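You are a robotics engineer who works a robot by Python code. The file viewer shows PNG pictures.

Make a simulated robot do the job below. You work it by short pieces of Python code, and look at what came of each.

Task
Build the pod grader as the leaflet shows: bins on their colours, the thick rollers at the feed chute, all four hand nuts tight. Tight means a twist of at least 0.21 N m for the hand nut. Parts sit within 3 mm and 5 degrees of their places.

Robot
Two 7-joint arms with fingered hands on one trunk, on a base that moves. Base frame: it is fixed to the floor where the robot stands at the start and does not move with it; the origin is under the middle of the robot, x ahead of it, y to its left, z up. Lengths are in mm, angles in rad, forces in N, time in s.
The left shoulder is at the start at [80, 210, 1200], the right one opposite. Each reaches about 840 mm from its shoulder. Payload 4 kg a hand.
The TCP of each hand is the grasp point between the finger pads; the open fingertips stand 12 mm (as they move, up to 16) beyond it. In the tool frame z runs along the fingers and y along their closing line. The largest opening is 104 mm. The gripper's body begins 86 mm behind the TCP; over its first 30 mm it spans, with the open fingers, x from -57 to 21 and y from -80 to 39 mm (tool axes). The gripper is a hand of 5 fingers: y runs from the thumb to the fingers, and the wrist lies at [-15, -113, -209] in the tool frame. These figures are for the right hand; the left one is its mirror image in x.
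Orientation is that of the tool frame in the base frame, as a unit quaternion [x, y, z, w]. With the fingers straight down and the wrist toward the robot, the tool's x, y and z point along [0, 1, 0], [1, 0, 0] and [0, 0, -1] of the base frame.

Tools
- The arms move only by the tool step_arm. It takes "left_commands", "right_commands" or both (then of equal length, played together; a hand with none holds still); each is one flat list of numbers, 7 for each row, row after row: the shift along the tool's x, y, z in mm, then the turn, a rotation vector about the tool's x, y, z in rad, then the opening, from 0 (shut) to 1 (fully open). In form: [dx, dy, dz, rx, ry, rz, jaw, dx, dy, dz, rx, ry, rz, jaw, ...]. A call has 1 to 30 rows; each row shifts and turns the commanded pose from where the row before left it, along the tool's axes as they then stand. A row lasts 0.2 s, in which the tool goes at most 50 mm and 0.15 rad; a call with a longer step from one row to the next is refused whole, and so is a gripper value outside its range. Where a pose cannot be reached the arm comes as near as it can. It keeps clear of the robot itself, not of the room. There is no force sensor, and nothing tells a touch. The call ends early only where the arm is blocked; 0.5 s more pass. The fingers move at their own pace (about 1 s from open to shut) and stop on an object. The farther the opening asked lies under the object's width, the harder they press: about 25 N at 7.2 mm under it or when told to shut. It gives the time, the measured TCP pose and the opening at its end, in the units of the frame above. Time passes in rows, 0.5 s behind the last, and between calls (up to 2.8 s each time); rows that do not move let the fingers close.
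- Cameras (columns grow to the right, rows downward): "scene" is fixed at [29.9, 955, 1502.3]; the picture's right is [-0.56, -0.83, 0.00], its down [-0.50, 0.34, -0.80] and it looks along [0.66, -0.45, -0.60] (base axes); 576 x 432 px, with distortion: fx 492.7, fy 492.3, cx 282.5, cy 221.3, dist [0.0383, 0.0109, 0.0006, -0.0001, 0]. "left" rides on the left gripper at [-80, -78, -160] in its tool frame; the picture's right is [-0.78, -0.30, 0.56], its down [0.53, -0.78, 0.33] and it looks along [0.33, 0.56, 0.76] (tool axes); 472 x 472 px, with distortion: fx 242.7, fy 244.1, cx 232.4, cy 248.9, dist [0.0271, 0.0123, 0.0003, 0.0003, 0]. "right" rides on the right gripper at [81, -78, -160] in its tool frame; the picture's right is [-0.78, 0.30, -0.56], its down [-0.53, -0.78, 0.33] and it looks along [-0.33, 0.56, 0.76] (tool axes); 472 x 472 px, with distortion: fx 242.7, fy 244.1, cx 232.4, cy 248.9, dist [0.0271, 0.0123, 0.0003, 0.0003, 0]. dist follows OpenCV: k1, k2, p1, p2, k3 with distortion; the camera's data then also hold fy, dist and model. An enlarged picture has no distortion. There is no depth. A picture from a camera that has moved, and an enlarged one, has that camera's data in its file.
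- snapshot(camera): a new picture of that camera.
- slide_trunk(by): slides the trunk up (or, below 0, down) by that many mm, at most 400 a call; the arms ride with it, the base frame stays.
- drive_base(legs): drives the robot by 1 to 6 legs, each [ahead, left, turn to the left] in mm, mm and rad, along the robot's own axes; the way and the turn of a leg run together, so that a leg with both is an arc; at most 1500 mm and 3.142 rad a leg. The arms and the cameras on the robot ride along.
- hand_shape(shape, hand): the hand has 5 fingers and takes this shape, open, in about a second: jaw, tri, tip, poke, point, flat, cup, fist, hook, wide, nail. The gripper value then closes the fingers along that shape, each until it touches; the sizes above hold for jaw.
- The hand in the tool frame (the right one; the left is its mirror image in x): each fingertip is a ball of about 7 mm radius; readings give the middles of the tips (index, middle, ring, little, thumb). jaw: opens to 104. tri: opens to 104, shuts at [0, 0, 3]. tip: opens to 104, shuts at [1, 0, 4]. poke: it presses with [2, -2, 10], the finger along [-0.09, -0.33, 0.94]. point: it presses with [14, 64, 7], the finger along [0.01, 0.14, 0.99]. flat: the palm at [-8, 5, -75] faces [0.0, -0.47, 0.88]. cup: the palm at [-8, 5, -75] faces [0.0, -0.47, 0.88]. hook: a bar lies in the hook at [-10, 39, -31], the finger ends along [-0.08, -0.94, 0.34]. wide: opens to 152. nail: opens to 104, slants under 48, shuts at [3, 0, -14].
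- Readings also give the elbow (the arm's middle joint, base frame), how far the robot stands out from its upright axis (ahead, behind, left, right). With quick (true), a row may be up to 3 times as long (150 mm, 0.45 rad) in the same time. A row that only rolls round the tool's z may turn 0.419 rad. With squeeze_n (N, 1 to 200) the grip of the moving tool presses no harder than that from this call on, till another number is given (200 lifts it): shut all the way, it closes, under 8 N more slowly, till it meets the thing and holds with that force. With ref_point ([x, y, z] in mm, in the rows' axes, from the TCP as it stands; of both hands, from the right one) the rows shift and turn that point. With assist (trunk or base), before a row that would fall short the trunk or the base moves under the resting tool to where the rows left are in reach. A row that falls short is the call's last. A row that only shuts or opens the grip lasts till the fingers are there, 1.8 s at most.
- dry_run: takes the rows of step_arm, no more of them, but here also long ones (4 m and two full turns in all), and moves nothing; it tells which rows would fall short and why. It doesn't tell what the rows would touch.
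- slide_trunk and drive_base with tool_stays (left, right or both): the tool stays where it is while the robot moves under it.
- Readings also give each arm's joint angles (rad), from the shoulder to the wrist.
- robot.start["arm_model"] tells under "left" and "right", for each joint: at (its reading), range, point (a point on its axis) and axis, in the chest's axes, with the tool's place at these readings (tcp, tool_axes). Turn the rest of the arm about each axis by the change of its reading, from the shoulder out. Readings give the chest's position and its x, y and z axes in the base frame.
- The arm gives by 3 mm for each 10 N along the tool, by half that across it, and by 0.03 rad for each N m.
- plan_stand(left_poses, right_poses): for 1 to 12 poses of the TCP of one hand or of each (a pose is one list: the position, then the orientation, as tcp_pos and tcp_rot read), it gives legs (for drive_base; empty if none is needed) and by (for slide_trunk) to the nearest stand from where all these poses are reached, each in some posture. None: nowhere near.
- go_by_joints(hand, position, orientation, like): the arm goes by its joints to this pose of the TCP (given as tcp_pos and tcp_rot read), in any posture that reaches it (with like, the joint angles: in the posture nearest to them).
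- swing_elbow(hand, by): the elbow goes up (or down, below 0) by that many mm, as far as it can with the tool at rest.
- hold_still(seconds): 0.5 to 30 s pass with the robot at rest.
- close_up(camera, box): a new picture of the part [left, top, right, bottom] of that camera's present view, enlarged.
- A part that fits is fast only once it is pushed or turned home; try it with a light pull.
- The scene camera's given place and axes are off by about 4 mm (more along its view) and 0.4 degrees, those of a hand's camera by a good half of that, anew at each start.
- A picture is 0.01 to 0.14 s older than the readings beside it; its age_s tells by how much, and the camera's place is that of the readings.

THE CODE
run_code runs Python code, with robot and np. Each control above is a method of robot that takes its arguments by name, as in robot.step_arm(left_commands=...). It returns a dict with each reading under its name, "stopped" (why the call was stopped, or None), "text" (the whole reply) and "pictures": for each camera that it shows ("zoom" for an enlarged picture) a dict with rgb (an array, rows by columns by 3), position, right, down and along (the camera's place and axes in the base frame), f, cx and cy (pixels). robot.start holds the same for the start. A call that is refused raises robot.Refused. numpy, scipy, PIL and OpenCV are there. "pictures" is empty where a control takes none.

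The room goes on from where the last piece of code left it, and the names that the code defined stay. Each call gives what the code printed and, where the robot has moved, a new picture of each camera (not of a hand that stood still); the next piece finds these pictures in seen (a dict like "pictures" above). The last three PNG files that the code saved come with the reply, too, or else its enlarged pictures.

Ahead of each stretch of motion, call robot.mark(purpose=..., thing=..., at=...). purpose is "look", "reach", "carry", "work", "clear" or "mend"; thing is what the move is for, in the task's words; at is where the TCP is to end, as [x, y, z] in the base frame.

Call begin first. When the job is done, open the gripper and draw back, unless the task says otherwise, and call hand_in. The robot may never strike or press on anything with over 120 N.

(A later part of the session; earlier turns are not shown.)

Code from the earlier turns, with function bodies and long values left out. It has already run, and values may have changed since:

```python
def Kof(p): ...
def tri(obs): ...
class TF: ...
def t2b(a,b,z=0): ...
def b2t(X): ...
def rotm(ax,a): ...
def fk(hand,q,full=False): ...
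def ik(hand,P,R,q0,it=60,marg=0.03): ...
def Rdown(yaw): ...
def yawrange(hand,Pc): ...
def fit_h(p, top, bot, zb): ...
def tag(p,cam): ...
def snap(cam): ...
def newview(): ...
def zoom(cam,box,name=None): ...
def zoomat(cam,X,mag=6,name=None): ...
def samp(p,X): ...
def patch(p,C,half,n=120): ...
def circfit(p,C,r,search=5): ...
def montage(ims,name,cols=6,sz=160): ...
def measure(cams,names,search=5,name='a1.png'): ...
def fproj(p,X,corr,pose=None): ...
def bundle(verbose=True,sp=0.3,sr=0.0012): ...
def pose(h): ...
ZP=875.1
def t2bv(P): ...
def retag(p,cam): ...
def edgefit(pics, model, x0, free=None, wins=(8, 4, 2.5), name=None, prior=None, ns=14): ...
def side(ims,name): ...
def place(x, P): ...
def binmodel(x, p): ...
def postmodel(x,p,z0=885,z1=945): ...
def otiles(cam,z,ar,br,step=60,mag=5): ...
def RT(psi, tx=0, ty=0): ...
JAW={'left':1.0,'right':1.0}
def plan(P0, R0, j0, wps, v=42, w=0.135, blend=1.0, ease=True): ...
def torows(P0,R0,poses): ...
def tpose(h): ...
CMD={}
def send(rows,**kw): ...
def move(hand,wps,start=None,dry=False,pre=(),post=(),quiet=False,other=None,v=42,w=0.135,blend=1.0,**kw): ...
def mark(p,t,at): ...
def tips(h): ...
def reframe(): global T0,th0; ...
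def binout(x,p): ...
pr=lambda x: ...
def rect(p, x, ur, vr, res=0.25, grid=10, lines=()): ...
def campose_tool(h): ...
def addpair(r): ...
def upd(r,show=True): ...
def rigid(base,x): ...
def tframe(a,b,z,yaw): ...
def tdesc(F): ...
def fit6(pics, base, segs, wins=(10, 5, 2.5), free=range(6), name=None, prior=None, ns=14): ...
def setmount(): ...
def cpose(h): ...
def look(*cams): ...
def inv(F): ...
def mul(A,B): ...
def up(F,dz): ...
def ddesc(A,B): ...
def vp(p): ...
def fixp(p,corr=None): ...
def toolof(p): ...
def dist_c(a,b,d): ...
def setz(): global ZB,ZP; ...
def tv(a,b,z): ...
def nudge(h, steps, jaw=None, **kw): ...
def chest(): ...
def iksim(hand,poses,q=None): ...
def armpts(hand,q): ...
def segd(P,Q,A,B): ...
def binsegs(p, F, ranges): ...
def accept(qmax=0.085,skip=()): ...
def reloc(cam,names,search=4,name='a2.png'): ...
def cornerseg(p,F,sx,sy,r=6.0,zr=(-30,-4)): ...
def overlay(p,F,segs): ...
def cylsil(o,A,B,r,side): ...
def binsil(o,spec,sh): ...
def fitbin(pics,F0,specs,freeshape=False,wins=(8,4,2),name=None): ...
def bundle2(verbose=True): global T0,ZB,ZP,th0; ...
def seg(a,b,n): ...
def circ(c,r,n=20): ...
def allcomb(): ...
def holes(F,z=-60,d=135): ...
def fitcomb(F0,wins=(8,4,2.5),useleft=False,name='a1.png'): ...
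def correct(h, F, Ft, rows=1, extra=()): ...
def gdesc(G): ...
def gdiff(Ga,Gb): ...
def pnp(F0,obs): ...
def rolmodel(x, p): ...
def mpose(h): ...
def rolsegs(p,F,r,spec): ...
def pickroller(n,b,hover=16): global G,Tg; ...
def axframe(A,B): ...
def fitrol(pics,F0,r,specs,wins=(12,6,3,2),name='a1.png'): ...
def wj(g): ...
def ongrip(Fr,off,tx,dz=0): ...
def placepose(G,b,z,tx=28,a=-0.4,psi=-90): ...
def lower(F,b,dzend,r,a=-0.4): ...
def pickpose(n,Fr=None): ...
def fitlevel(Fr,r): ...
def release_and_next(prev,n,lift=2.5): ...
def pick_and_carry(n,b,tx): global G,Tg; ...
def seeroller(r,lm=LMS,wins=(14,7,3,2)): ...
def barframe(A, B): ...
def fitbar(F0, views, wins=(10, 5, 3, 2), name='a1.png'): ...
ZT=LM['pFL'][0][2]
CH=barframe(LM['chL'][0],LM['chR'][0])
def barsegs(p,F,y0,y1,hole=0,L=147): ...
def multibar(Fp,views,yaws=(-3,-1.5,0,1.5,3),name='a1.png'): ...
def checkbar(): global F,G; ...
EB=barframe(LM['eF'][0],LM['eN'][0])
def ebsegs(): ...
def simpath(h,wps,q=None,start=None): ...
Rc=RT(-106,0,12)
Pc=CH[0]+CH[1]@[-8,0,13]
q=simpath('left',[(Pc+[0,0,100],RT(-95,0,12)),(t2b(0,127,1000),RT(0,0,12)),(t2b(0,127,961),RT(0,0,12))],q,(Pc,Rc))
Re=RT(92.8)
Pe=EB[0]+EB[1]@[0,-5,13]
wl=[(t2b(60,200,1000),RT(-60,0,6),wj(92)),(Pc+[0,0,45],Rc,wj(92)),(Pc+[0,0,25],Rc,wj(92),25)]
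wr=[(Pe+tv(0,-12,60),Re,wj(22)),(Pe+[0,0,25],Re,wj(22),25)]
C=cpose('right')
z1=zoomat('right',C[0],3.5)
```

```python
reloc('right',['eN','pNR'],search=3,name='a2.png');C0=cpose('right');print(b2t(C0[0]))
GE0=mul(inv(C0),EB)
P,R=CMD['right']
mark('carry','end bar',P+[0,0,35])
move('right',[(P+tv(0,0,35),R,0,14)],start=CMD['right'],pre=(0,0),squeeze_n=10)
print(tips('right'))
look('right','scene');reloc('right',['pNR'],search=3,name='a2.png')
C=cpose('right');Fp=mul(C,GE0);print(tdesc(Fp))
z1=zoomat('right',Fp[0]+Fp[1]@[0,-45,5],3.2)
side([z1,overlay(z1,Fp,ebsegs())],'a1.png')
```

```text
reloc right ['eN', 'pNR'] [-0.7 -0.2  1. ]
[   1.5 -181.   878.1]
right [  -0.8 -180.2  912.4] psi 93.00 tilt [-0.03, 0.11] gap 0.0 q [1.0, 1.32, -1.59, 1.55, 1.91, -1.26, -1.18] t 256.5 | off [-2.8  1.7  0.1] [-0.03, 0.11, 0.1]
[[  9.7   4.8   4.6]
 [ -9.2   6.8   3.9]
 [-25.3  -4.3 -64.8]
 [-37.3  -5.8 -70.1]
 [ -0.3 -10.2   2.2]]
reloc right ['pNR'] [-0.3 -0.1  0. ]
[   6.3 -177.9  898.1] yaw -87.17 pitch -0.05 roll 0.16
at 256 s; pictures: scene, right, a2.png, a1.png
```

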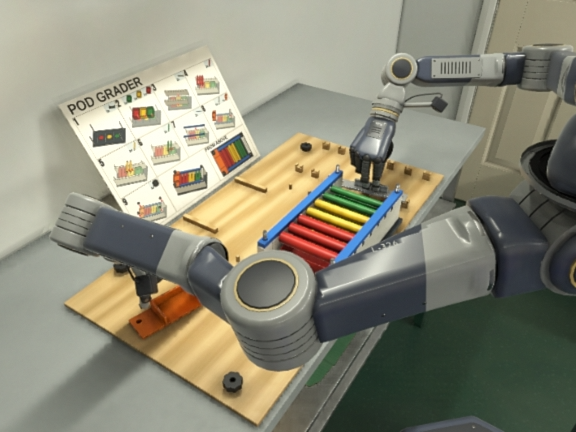

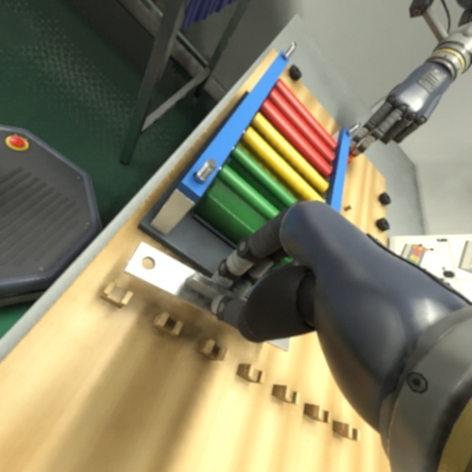

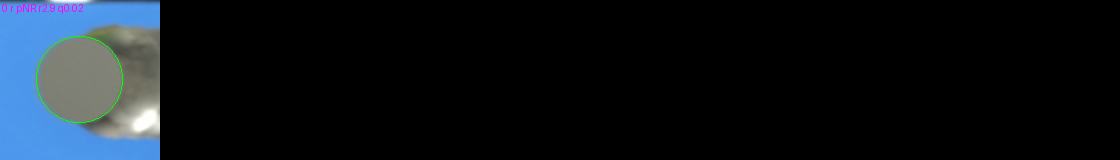

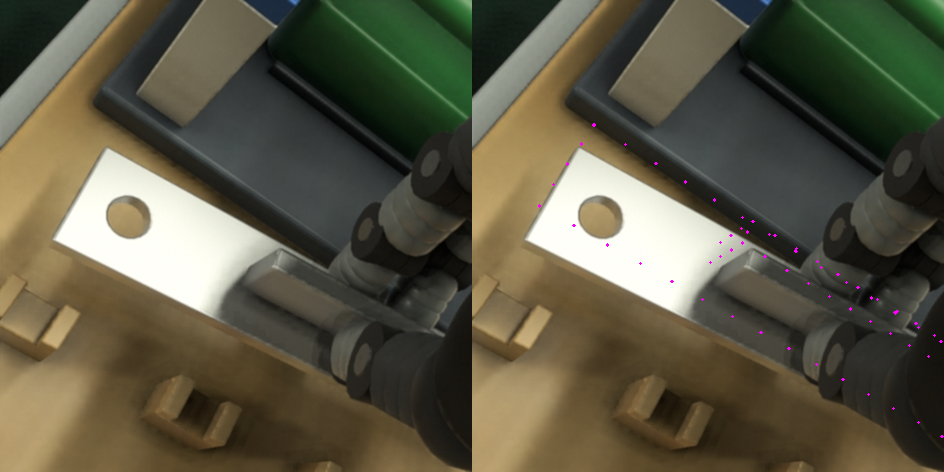

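```python
z2=zoom('right',[240,305,320,385]);z3=zoomat('scene',Fp[0],6)
side([z1,z2,z3],'a1.png')
```

```text
at 256 s; pictures: a1.png
```

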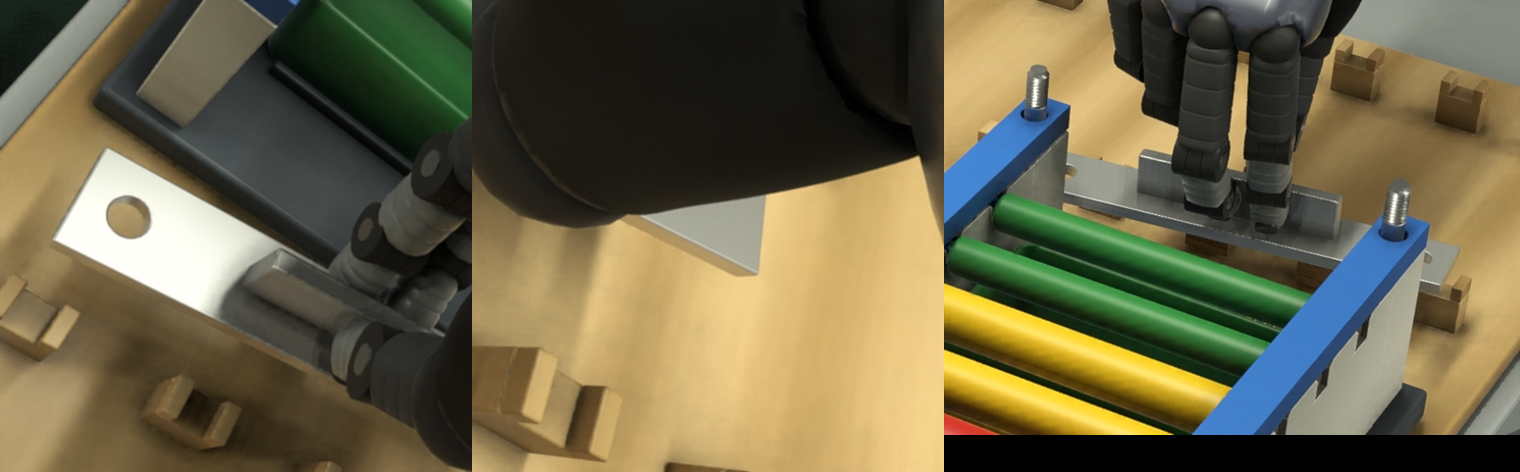

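```python
F1,e=pnp(Fp,[(z1,(0,-68,0),(128,217)),(z1,(-12,-80,0),(107,149)),(z1,(12,-80,0),(53,240)),(z2,(12,80,0),(286,273)),(z3,(12,-80,0),(516,248)),(z3,(-12,-80,0),(497,286))])
print(tdesc(F1),e)
sA=circ((0,-68,0),5.05,24)+seg((-11,-80,0),(11,-80,0),8)+seg((-12,-79,0),(-12,-42,0),12)+seg((12,-79,0),(12,-45,0),12)
sB=seg((12,62,0),(12,79,0),6)+seg((11,80,0),(0,80,0),5)
sC=seg((-12,-40,0),(-12,60,0),16)+seg((-11,-80,0),(11,-80,0),6)+seg((12,45,0),(12,66,0),5)
F,q=fit6([z1,z2,z3],F1,[sA,sB,sC],wins=(4,3,2),ns=1,name='a1.png');print(tdesc(F),q,holes(F,-5,68))
GE=mul(inv(C),F);print(GE[0],gdiff(GE0,GE))
```

```text
[   6.8 -181.5  897.6] yaw -83.81 pitch -1.04 roll -1.13 2.6769049678911756
[   6.9 -180.8  896.5] yaw -84.09 pitch 7.42 roll -0.50 0.08502017164155899 [array([  74.4, -173.1,  890.9]), array([ -60.8, -187.2,  892.1])]
[-6.4 -1.2 15.4] ([-0.49, -2.93, 1.62], [-7.45, 0.84, -3.11])
at 256 s; pictures: a1.png
```

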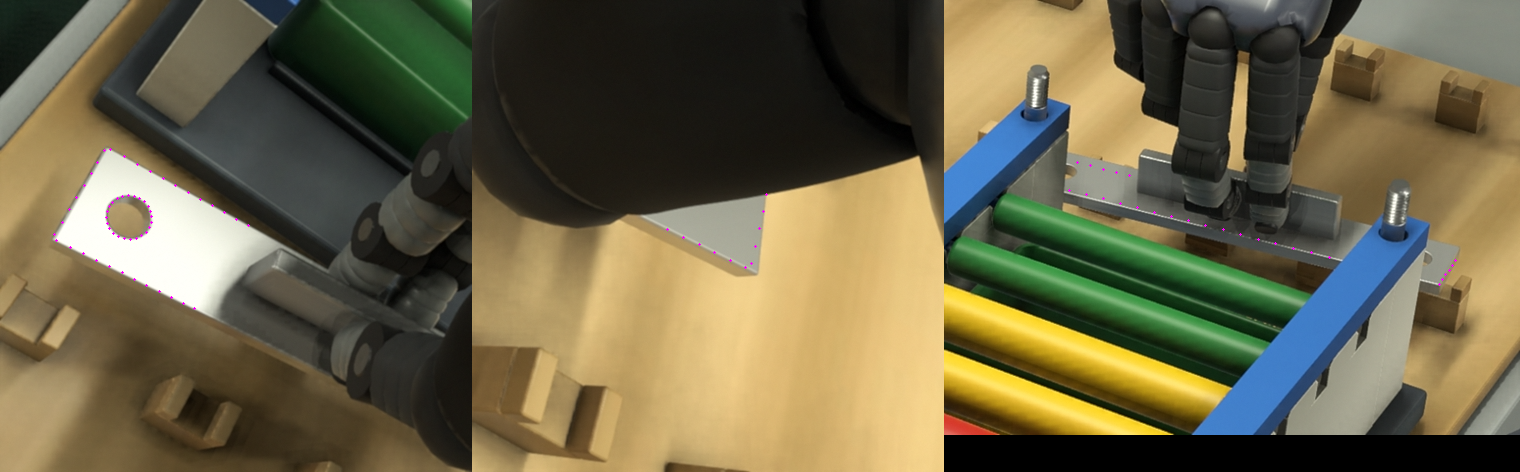

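```python
z4=zoomat('right',F[0]+F[1]@[0,-45,5],6);z5=zoom('scene',[336,170,400,218])
def ebsegs(L=38,H=16):
    s=seg((-12,-80,0),(12,-80,0),5)+seg((-12,80,0),(12,80,0),5)+seg((-12,-80,0),(-12,80,0),20)+seg((12,-80,0),(12,80,0),20)
    for x in(-3,3): s+=seg((x,-L,H),(x,L,H),14)
    for y in(-L,L): s+=seg((-3,y,H),(3,y,H),3)+seg((3,y,0),(3,y,H),4)+seg((-3,y,0),(-3,y,H),4)
    return s
side([z4,overlay(z4,F,ebsegs()),overlay(z4,F1,ebsegs()),z5,overlay(z5,F,ebsegs()),overlay(z5,F1,ebsegs())],'a1.png')
```

```text
at 256 s; pictures: a1.png
```

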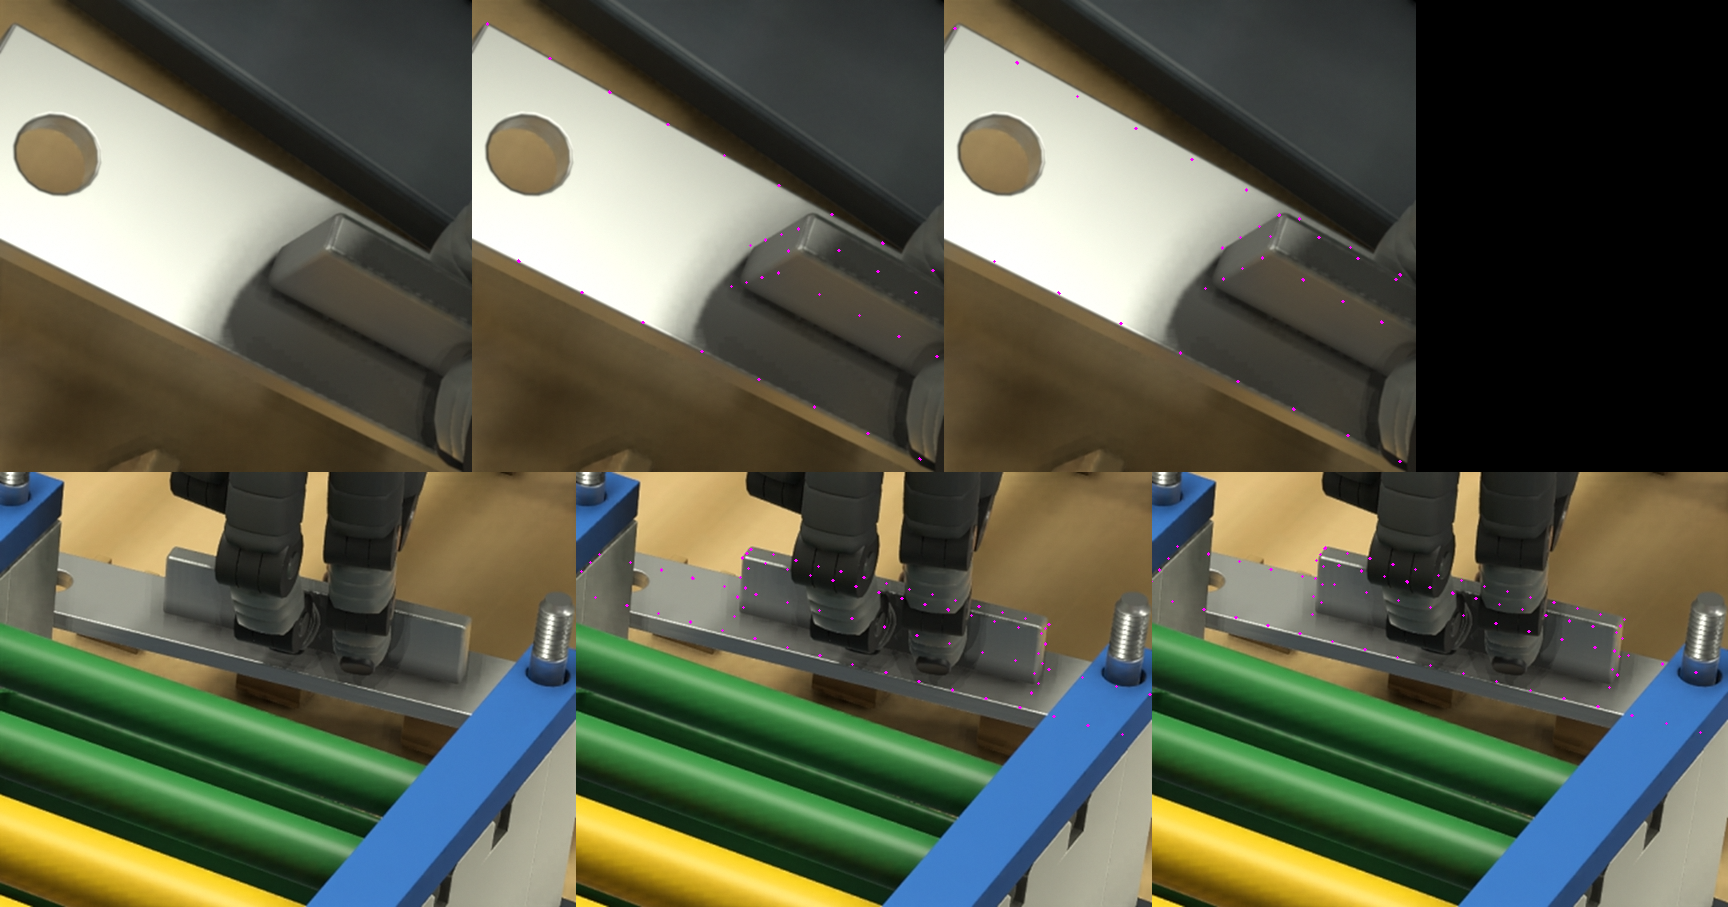

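```python
def ebm(d,k):
    W,L,H,E=d
    if k=='r': return circ((0,-68,0),5.05,24)+seg((-W+1,-E,0),(W-1,-E,0),8)+seg((-W,-E+1,0),(-W,-42,0),12)+seg((W,-E+1,0),(W,-45,0),12)+seg((-3,-L,2),(-3,-L,H-2),5)+seg((3,-L+2,0),(3,-20,0),8)+seg((3,-L+2,H),(3,-20,H),8)+seg((-3,-L+2,H),(-3,-28,H),4)
    if k=='f': return seg((W,62,0),(W,E-1,0),6)+seg((W-1,E,0),(0,E,0),5)
    if k=='s': return seg((-W,-40,0),(-W,60,0),16)+seg((W,45,0),(W,66,0),5)+seg((3,-L+1,H),(3,-24,H),5)+seg((3,L-1,H),(3,29,H),4)+seg((-3,L,2),(-3,L,H-2),5)+seg((3,-L,2),(3,-L,H-2),5)
kk={id(z1['rgb']):'r',id(z2['rgb']):'f',id(z5['rgb']):'s'}
def model(x,p):
    P,R=rigid(F1,x[:6]);return np.array(ebm(x[6:],kk[id(p['rgb'])]))@R.T+P
x,q=edgefit([z1,z2,z5],model,np.r_[np.zeros(6),12.4,37.5,16,80],wins=(4,3,2),ns=1,name='a1.png');F=rigid(F1,x[:6]);ED=x[6:];print(tdesc(F),x[6:].round(2),q)
GE=mul(inv(C),F);print(GE[0],gdiff(GE0,GE))
```

```text
[   6.5 -181.3  898. ] yaw -83.71 pitch -2.80 roll -1.11 [12.7 37.6 16.8 79.6] 0.03824789660217435
[-6.  -1.7 13.9] ([-0.04, -3.46, 0.13], [2.78, 1.19, -3.42])
at 256 s; pictures: a1.png
```

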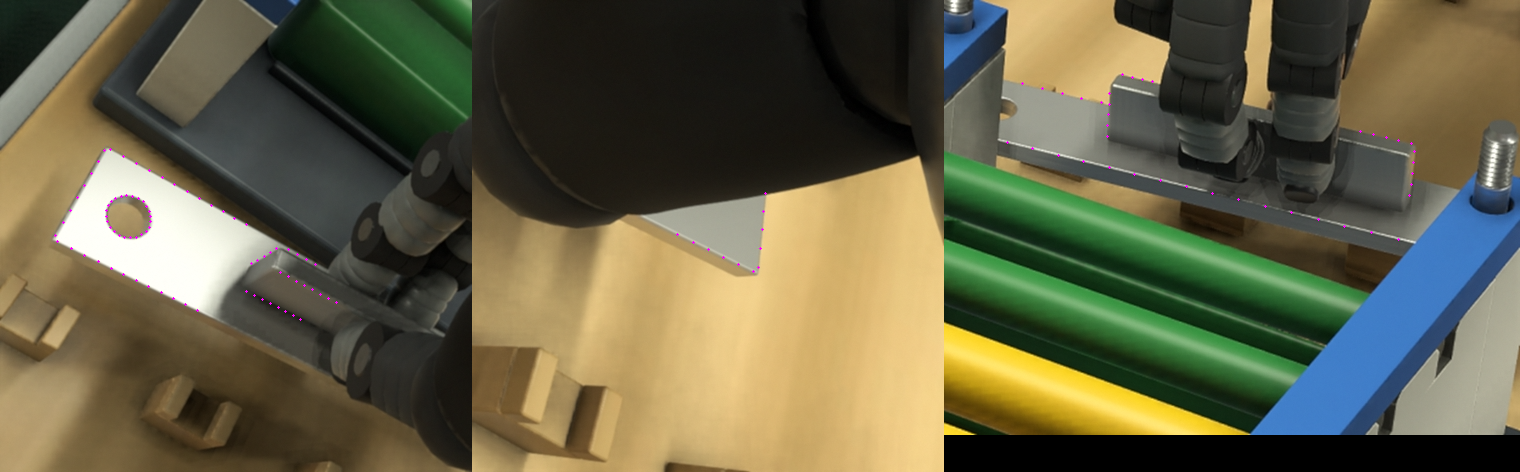

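```python
Fh=tframe(0,-135,ZT+5+4.5,-90);H=mul(Fh,inv(GE));print(b2t(H[0]))
P,R=CMD['right']
mark('carry','end bar',H[0])
move('right',[(t2b(-2,-178,985),H[1],0,25),(H[0]+tv(0,-14,8),H[1],0,22),(H[0]+tv(1,-1,0),H[1],0,12)],start=CMD['right'])
def fiteb(Fp,name='a1.png',wins=(8,5,3,2)):
    a=zoomat('right',Fp[0]+Fp[1]@[0,-48,3],3.2);b=zoomat('right',Fp[0]+Fp[1]@[8,72,0],6);c=zoomat('scene',Fp[0],6)
    W,L,H_,E=ED
    sS=seg((-W,-E+2,0),(-W,E-2,0),30)+seg((W,45,0),(W,E-2,0),6)+seg((W,-45,0),(W,-E+2,0),6)+seg((3,-L+1,H_),(3,-24,H_),5)+seg((3,L-1,H_),(3,29,H_),4)+seg((-3,L,2),(-3,L,H_-2),5)+seg((3,-L,2),(3,-L,H_-2),5)+circ((0,68,0),5.05,16)+circ((0,-68,0),5.05,16)
    F,q=fit6([a,b,c],Fp,[ebm(ED,'r'),ebm(ED,'f'),sS],wins=wins,ns=1,name=name);print('end bar',tdesc(F),holes(F,-5,68),round(q,2));return F
look('right','scene');reloc('right',['pNL','pNR'],search=3,name='a2.png')
C=cpose('right');Fp=mul(C,GE);print('pred',tdesc(Fp),holes(Fp,-5,68))
F=fiteb(Fp);print(gdiff(GE,mul(inv(C),F)))
```

```text
[  -6.1 -133.6  985.8]
right [  -9.4 -130.6  982.6] psi 86.55 tilt [-3.11, -0.87] gap 0.0 q [0.98, 1.43, -1.49, 1.72, 1.94, -1.18, -0.87] t 258.2 | off [-4.3  4.  -3.2] [-0.27, 0.1, 0.14]
reloc right ['pNL'] [-0.5  0.1  0.4]
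pred [  -2.3 -134.1  970.9] yaw -90.16 pitch 0.11 roll -0.03 [array([  65.7, -134.3,  965.9]), array([ -70.3, -133.9,  965.9])]
end bar [  -2.2 -133.9  970.7] yaw -90.14 pitch -0.12 roll -0.01 [array([  65.8, -134.1,  965.7]), array([ -70.2, -133.8,  965.8])] 0.08
([-0.08, 0.17, 0.19], [0.23, -0.03, -0.03])
at 258 s; pictures: scene, right, a2.png, a1.png
```

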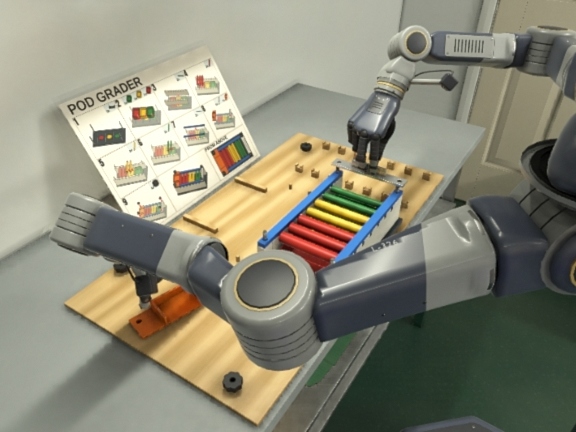

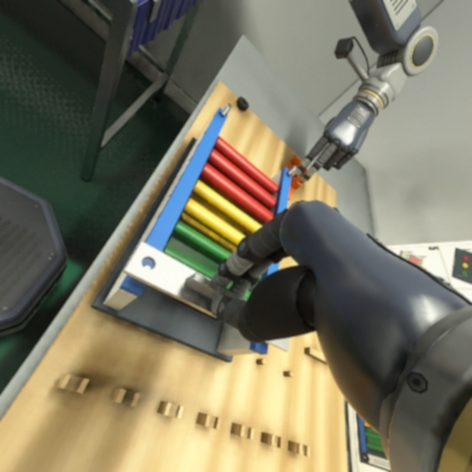

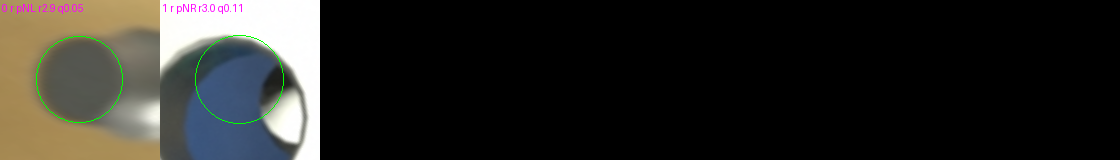

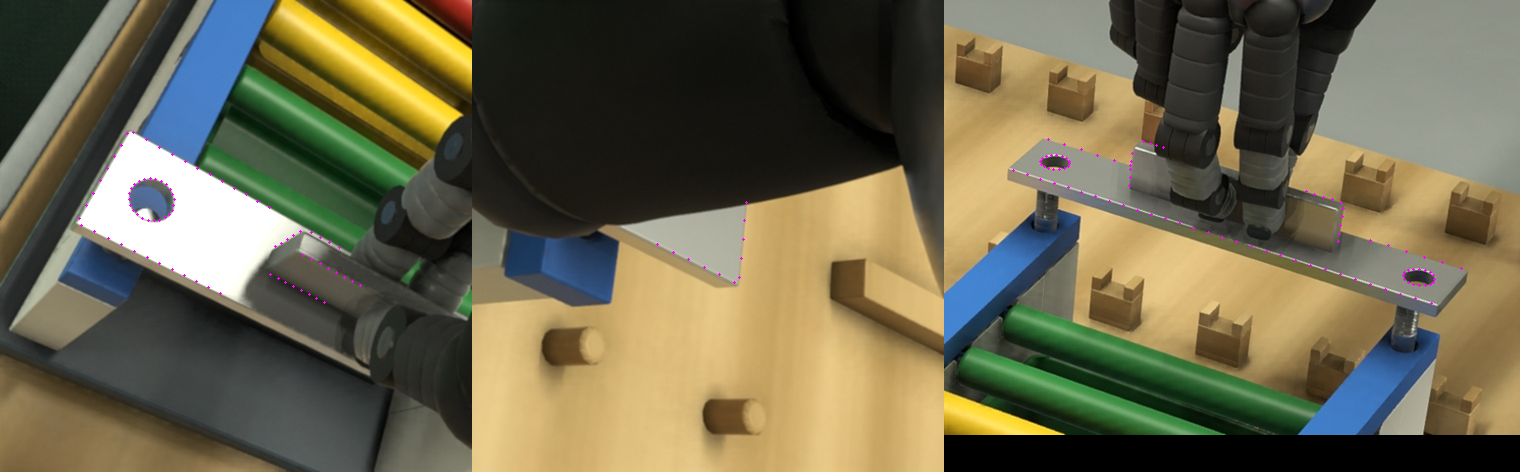

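```python
mark('carry','end bar',CMD['right'][0]+[0,0,-7])
nudge('right',[(2.2,-1.1,-0.5,0.14),(0,0,-2,0),(0,0,-4,0)])
look('right','scene');reloc('right',['pNL'],search=3,name='a2.png')
C=cpose('right');Fp=mul(C,GE);print('pred',tdesc(Fp),holes(Fp,-5,68))
F=fiteb(Fp);print(gdiff(GE,mul(inv(C),F)))
```

```text
right [  -4.8 -133.1  981.1] psi 86.43 tilt [-3.09, -0.98] gap 0.0 q [0.98, 1.44, -1.5, 1.7, 1.96, -1.17, -0.89] t 259.0 | off [-1.9  2.6  1.8]
reloc right ['pNL'] [-0.3  0.   0.3]
pred [   1.8 -134.4  967.3] yaw -90.24 pitch 0.10 roll 0.09 [array([  69.8, -134.7,  962.4]), array([ -66.2, -134.1,  962.2])]
end bar [   2.  -134.5  967.6] yaw -90.15 pitch -0.79 roll 0.02 [array([  70. , -134.7,  962.6]), array([ -66. , -134.3,  962.6])] 0.06
([-0.17, 0.0, -0.27], [0.89, 0.02, -0.11])
at 259 s; pictures: scene, right, a2.png, a1.png
```

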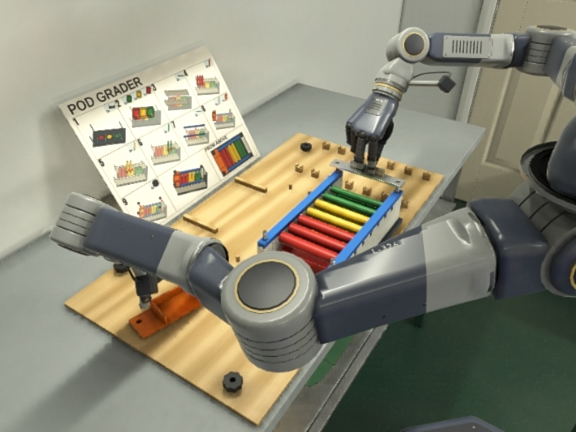

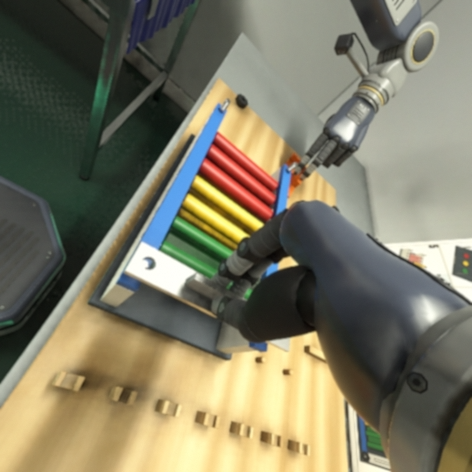

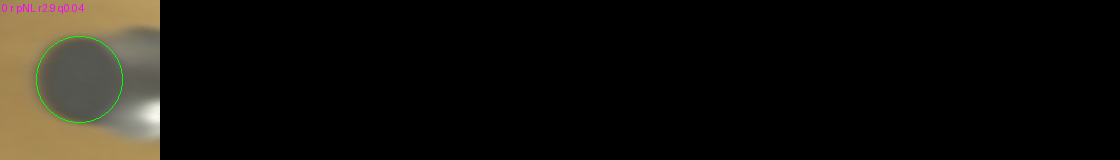

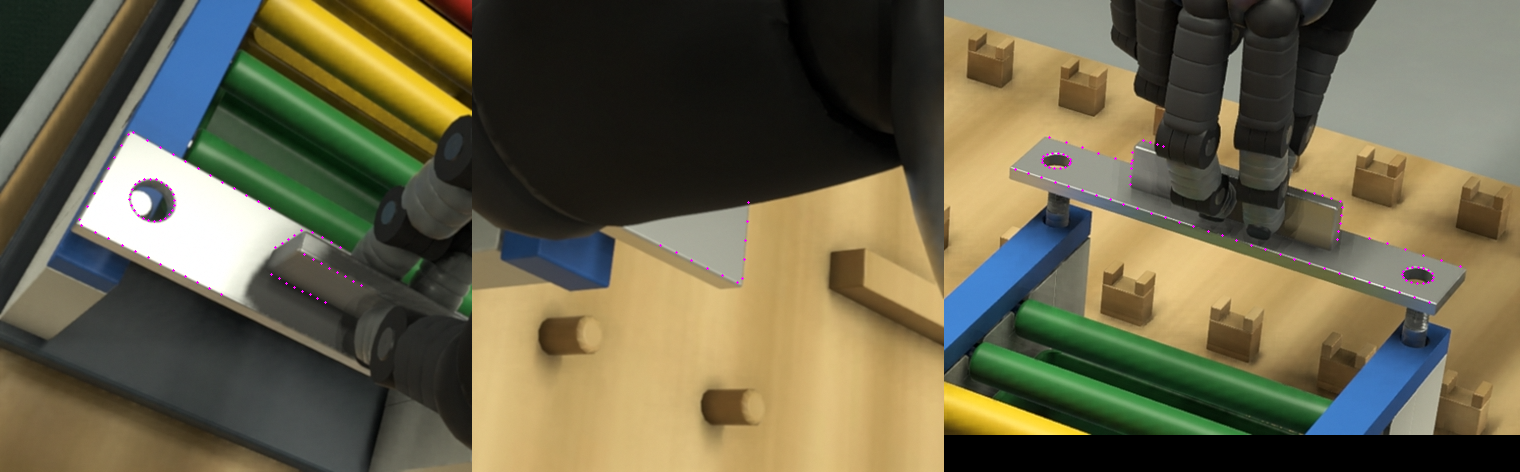

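```python
nudge('right',[(-2.2,-0.4,0.5,0),(0,0,-1.5,0),(0,0,-2,0)])
look('right','scene');reloc('right',['pNL'],search=3,name='a2.png')
C=cpose('right');Fp=mul(C,GE);print('pred',tdesc(Fp),holes(Fp,-5,68))
F=fiteb(Fp);print(gdiff(GE,mul(inv(C),F)))
```

```text
right [  -6.2 -133.3  976.4] psi 86.43 tilt [-2.98, -0.96] gap 0.0 q [0.99, 1.43, -1.51, 1.71, 1.95, -1.16, -0.9] t 259.9 | off [-1.   2.8  0.1]
reloc right ['pNL'] [ 0.1 -0.  -0.1]
pred [  -1.  -135.1  962.1] yaw -90.13 pitch 0.08 roll 0.07 [array([  67. , -135.3,  957.1]), array([ -69., -135.,  957.])]
end bar [  -0.9 -135.1  962.1] yaw -89.84 pitch -0.49 roll -0.04 [array([  67.1, -135. ,  957. ]), array([ -68.9, -135.4,  957.1])] 0.06
([-0.11, 0.03, 0.0], [0.56, 0.09, -0.3])
at 260 s; pictures: scene, right, a2.png, a1.png
```

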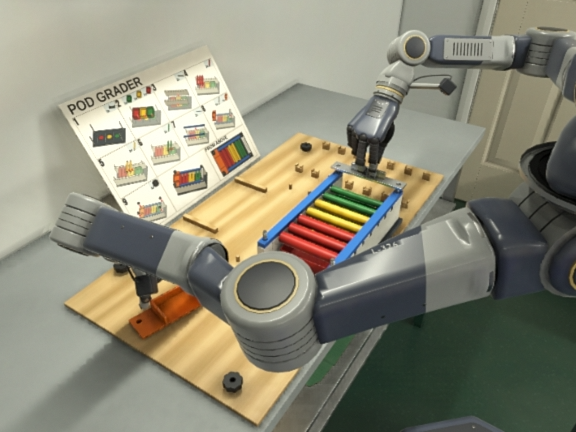

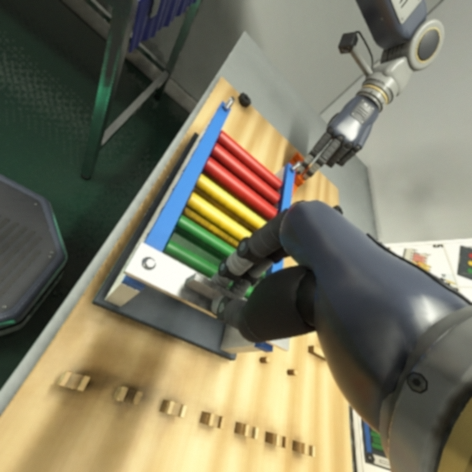

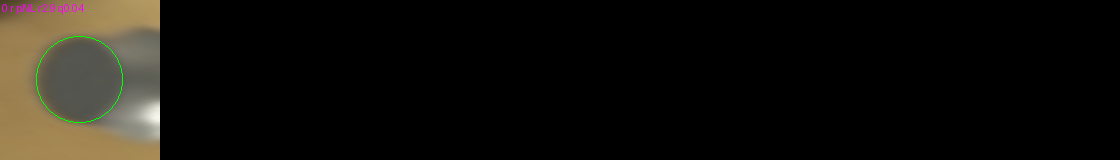

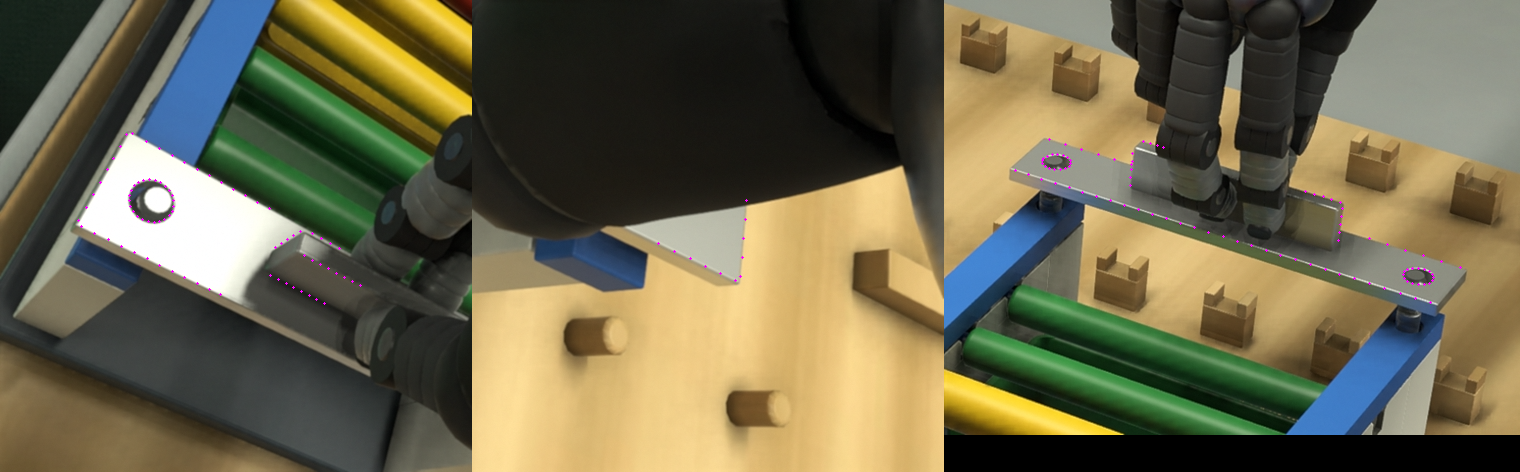

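```python
mark('carry','end bar',CMD['right'][0]+[0,0,-14])
nudge('right',[(0.5,0,-5,0),(0,0,-5,0),(0,0,-4,0)])
mark('clear','end bar',CMD['right'][0]+tv(0,-25,55))
nudge('right',[(0,0,0,0,wj(22)),(0,0,12,0,wj(26)),(0,-8,23,0,wj(34)),(0,-17,20,0,wj(42))])
look('right','scene');reloc('right',['pNL','pNR'],search=3,name='a2.png')
F=fiteb(tframe(0,-135,ZP+75,-90));print(ZP+75)
```

```text
right [  -6.1 -133.1  966.6] psi 86.43 tilt [-3.2, -1.0] gap 0.0 q [0.98, 1.4, -1.53, 1.7, 1.93, -1.15, -0.91] t 261.0 | off [-1.5  3.   4.3]
right [  -4.4 -161.5 1016.3] psi 86.54 tilt [-2.96, -1.08] gap 42.6 q [1.03, 1.49, -1.42, 1.68, 2.04, -1.27, -0.92] t 263.7 | off [ 0.3 -0.4 -1. ]
reloc right ['pNL', 'pNR'] [ 0.6 -0.3 -0. ]
end bar [   1.2 -132.5  950.6] yaw -89.26 pitch -0.08 roll 0.48 [array([  69.3, -131.6,  946.1]), array([ -66.7, -133.4,  945. ])] 0.11
948.2958299200899
at 264 s; pictures: scene, right, a2.png, a1.png
```

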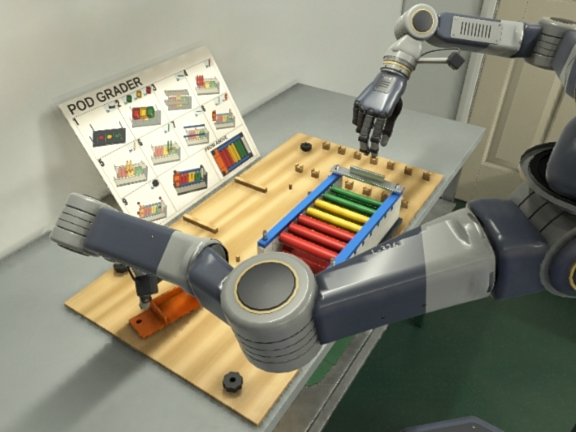

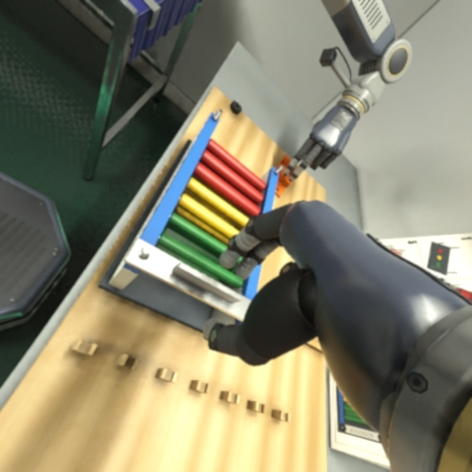

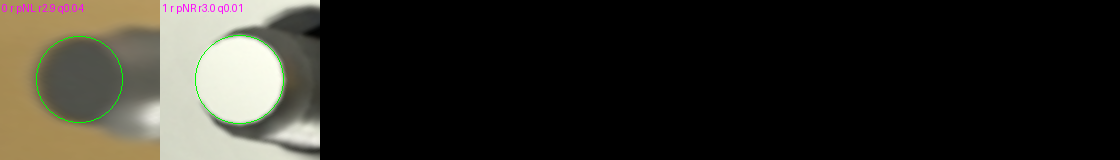

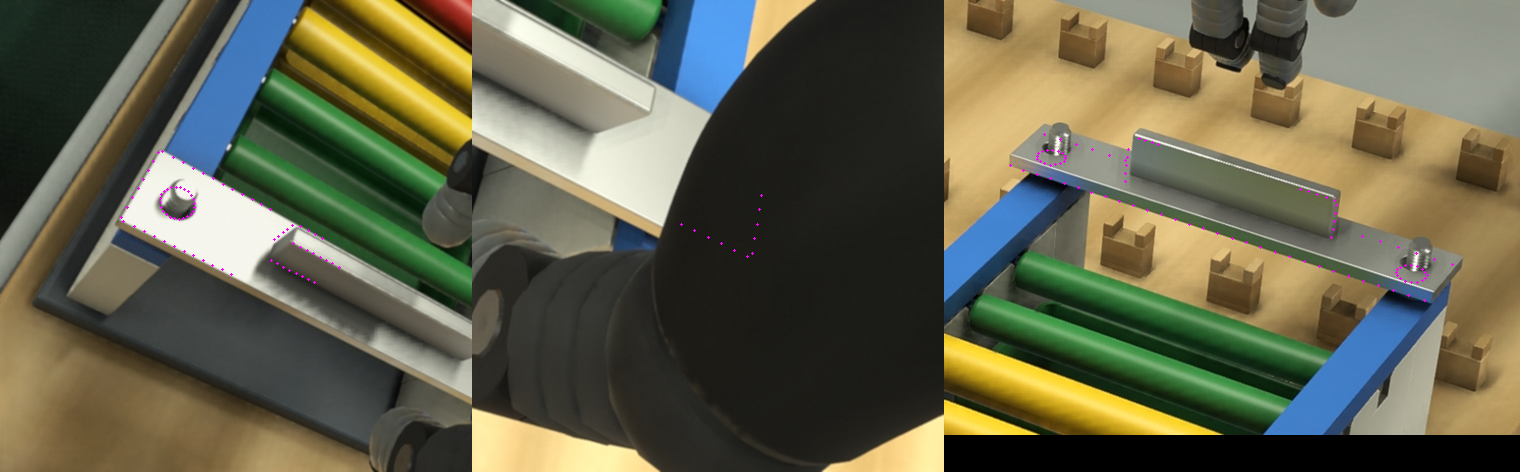

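```python
F=fiteb(tframe(0,-135,ZP+80,-90),name='a2.png',wins=(6,4,3,2))
z1=zoomat('right',t2b(-68,-135,948),6);z2=zoomat('scene',t2b(-68,-135,948),12);z3=zoomat('scene',t2b(68,-135,948),12);z4=zoomat('left',t2b(-68,-135,948),8);z5=zoomat('left',t2b(68,-135,948),8)
side([z1,z2,z3,z4,z5],'a1.png')
```

```text
end bar [   1.  -134.7  953.7] yaw -89.67 pitch -0.71 roll 0.15 [array([  69. , -134.3,  948.9]), array([ -67. , -135.1,  948.5])] 0.08
at 264 s; pictures: a2.png, a1.png
```

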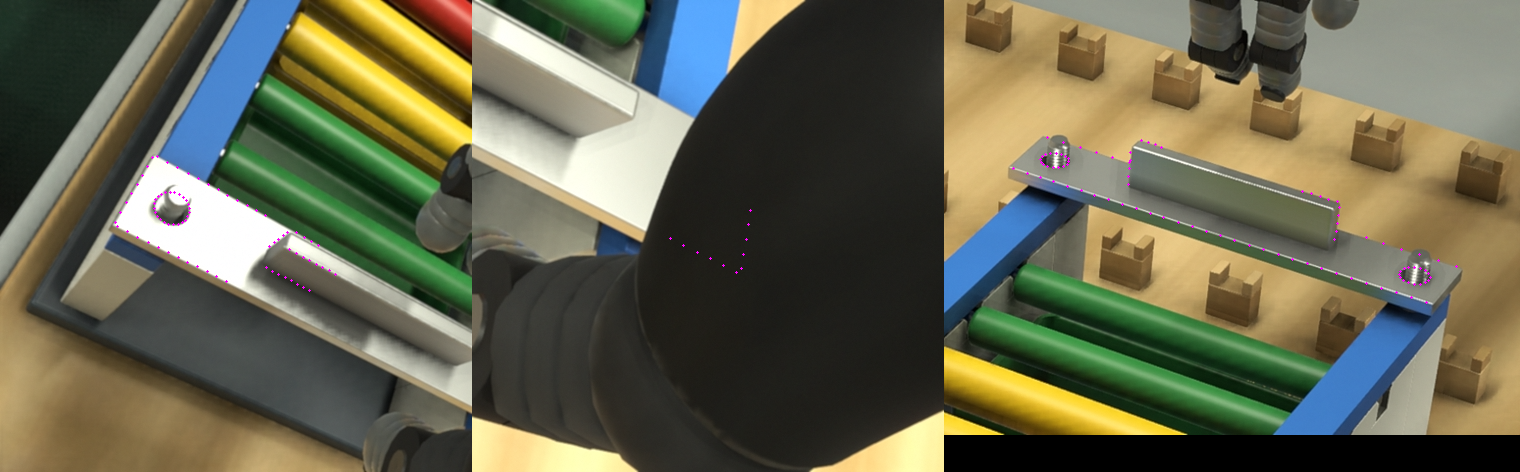

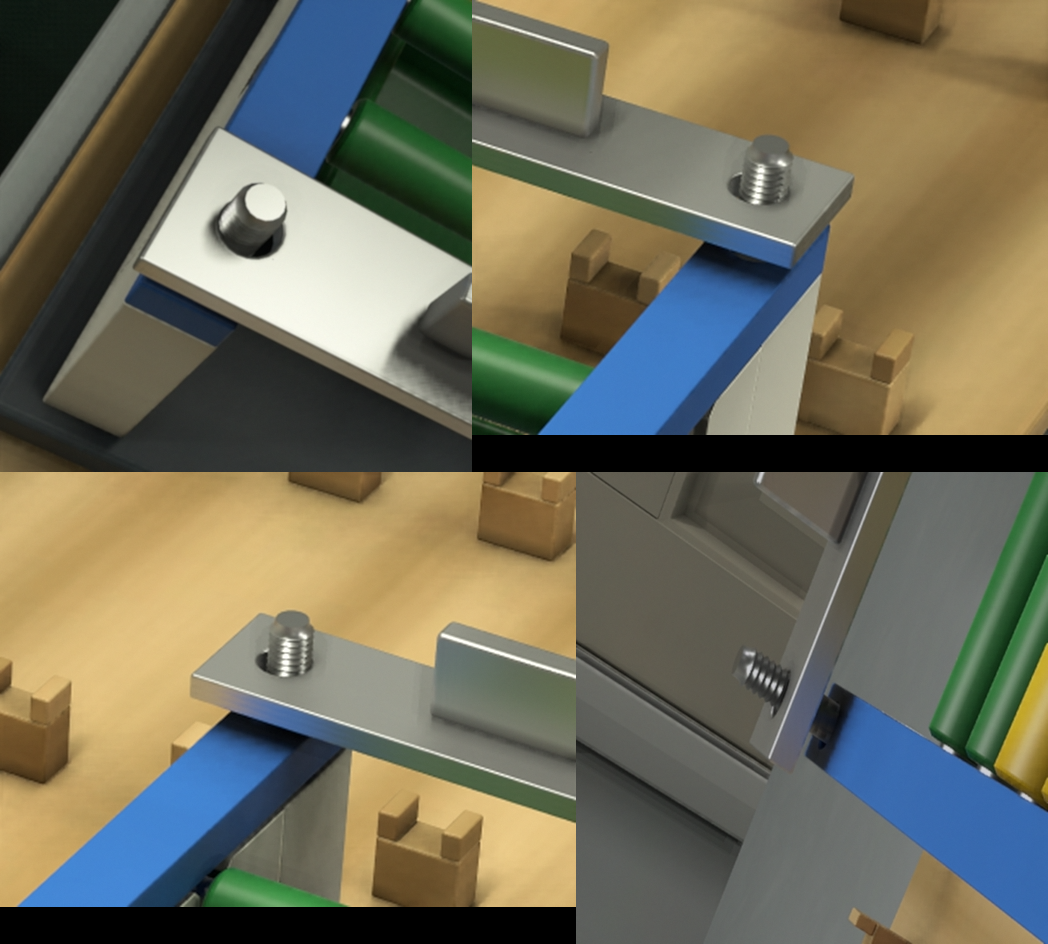

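```python
P,R=CMD['right'];Pr=P+tv(0,25,-55)+[0,0,4.5];print(b2t(Pr))
mark('mend','end bar',Pr)
move('right',[(Pr+tv(0,-3,24),R,wj(22),25),(Pr+tv(0,1,0),R,wj(20),12)],start=CMD['right'],post=(0,))
nudge('right',[(-0.8,0,-1.5,0),(-0.8,0,-2,0),(0,0,-2.5,0)])
look('right','scene','left');reloc('right',['pNL','pNR'],search=3,name='a2.png')
Fp=mul(cpose('right'),GE);print(tdesc(Fp))
F=fiteb(tframe(0,-135,Fp[0][2],-90),name='a2.png',wins=(6,4,3,2))
z2=zoomat('scene',t2b(-68,-135,948),12);z3=zoomat('scene',t2b(68,-135,948),12);z5=zoomat('left',t2b(68,-135,948),8)
side([z2,z3,z5],'a1.png')
```

```text
[  -4.6 -136.1  966.8]
right [  -8.9 -133.9  967.8] psi 86.55 tilt [-2.97, -0.96] gap 2.4 q [0.98, 1.39, -1.52, 1.71, 1.92, -1.16, -0.9] t 267.2 | off [-4.3  1.2  1. ] [-0.13, -0.0, 0.27]
right [  -8.4 -133.6  966.3] psi 86.43 tilt [-3.07, -1.09] gap 3.0 q [0.99, 1.4, -1.54, 1.71, 1.93, -1.14, -0.91] t 268.1 | off [-2.2  1.5  5.5]
reloc right ['pNL', 'pNR'] [-0.8 -0.1 -0.1]
[  -1.5 -135.   952.1] yaw -90.22 pitch 0.15 roll 0.15
end bar [   1.1 -134.4  953.3] yaw -90.48 pitch -1.04 roll 0.02 [array([  69.1, -135.1,  948.3]), array([ -66.9, -133.9,  948.3])] 0.09
at 268 s; pictures: scene, right, a2.png, a1.png
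```

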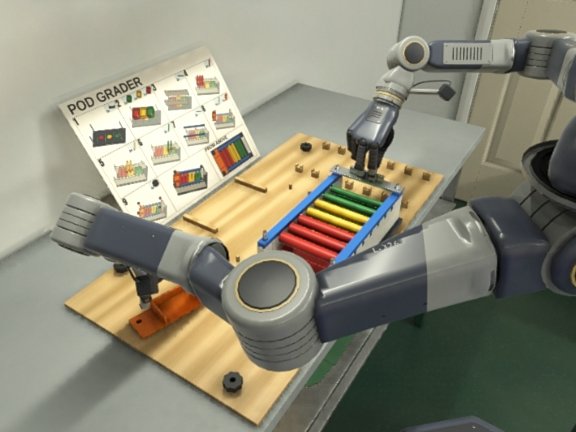

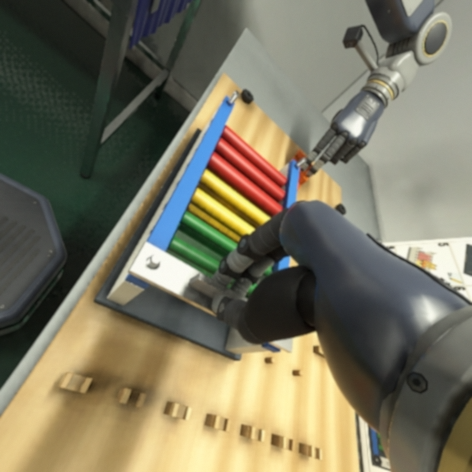

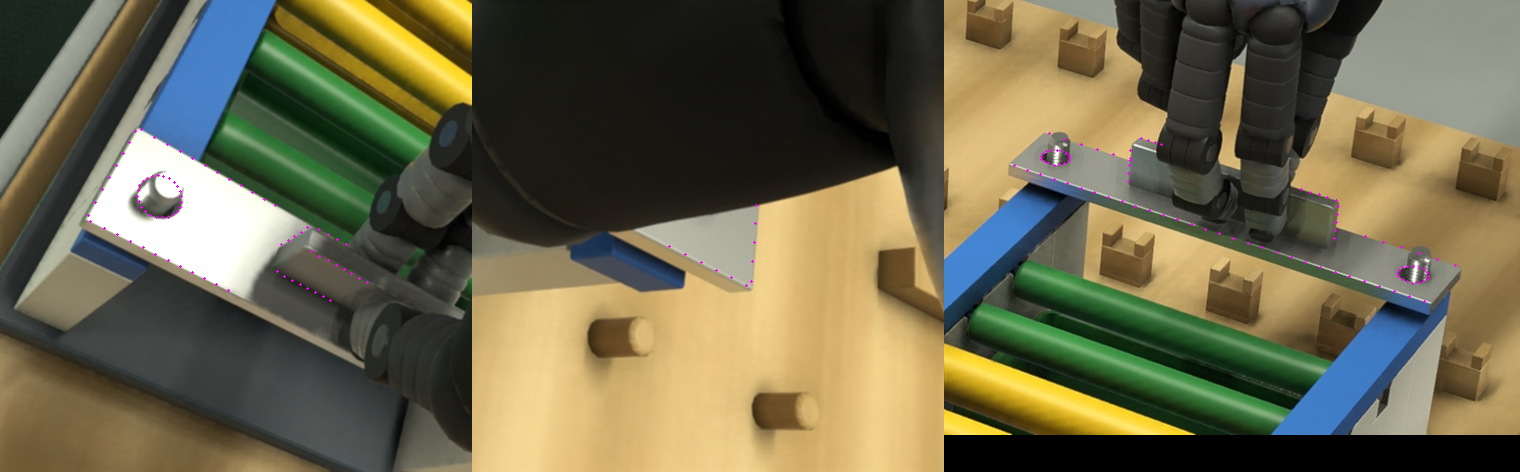

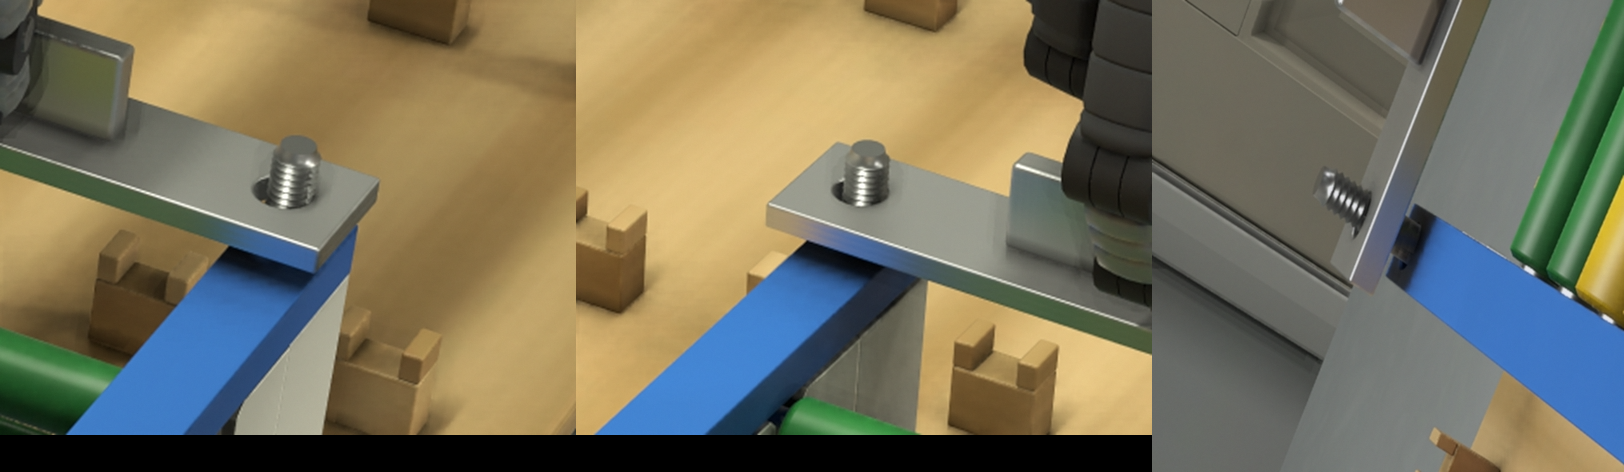

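```python
nudge('right',[(0,0,3.5,0),(-1.0,-0.8,1.5,0.4),(0,0,0,0)])
def ebcheck(z=None):
    global F
    look('right','scene');reloc('right',['pNL','pNR'],search=3,name='a2.png')
    Fp=mul(cpose('right'),GE);print('pred',tdesc(Fp))
    F=fiteb(Fp if z is None else tframe(0,-135,z,-90),name='a2.png',wins=(6,4,3,2))
GE=mul(inv(cpose('right')),F) if False else GE
ebcheck(953.5)
z2=zoomat('scene',t2b(-68,-135,948),12);z3=zoomat('scene',t2b(68,-135,948),12);z5=zoomat('right',t2b(-68,-135,950),8)
side([z2,z3,z5],'a1.png')
```

```text
right [ -10.9 -134.1  965.4] psi 87.02 tilt [-3.1, -0.88] gap 2.6 q [0.99, 1.4, -1.53, 1.72, 1.93, -1.15, -0.92] t 269.6 | off [-3.6  1.8 -0.4]
reloc right ['pNL', 'pNR'] [-0.2 -0.1 -0. ]
pred [  -3.4 -136.2  952.3] yaw -89.66 pitch 0.09 roll -0.07
end bar [  -0.6 -135.5  952.9] yaw -89.97 pitch -1.93 roll -0.42 [array([  67.3, -135.7,  947.4]), array([ -68.7, -135.7,  948.4])] 0.09
at 270 s; pictures: scene, a2.png, a1.png
```

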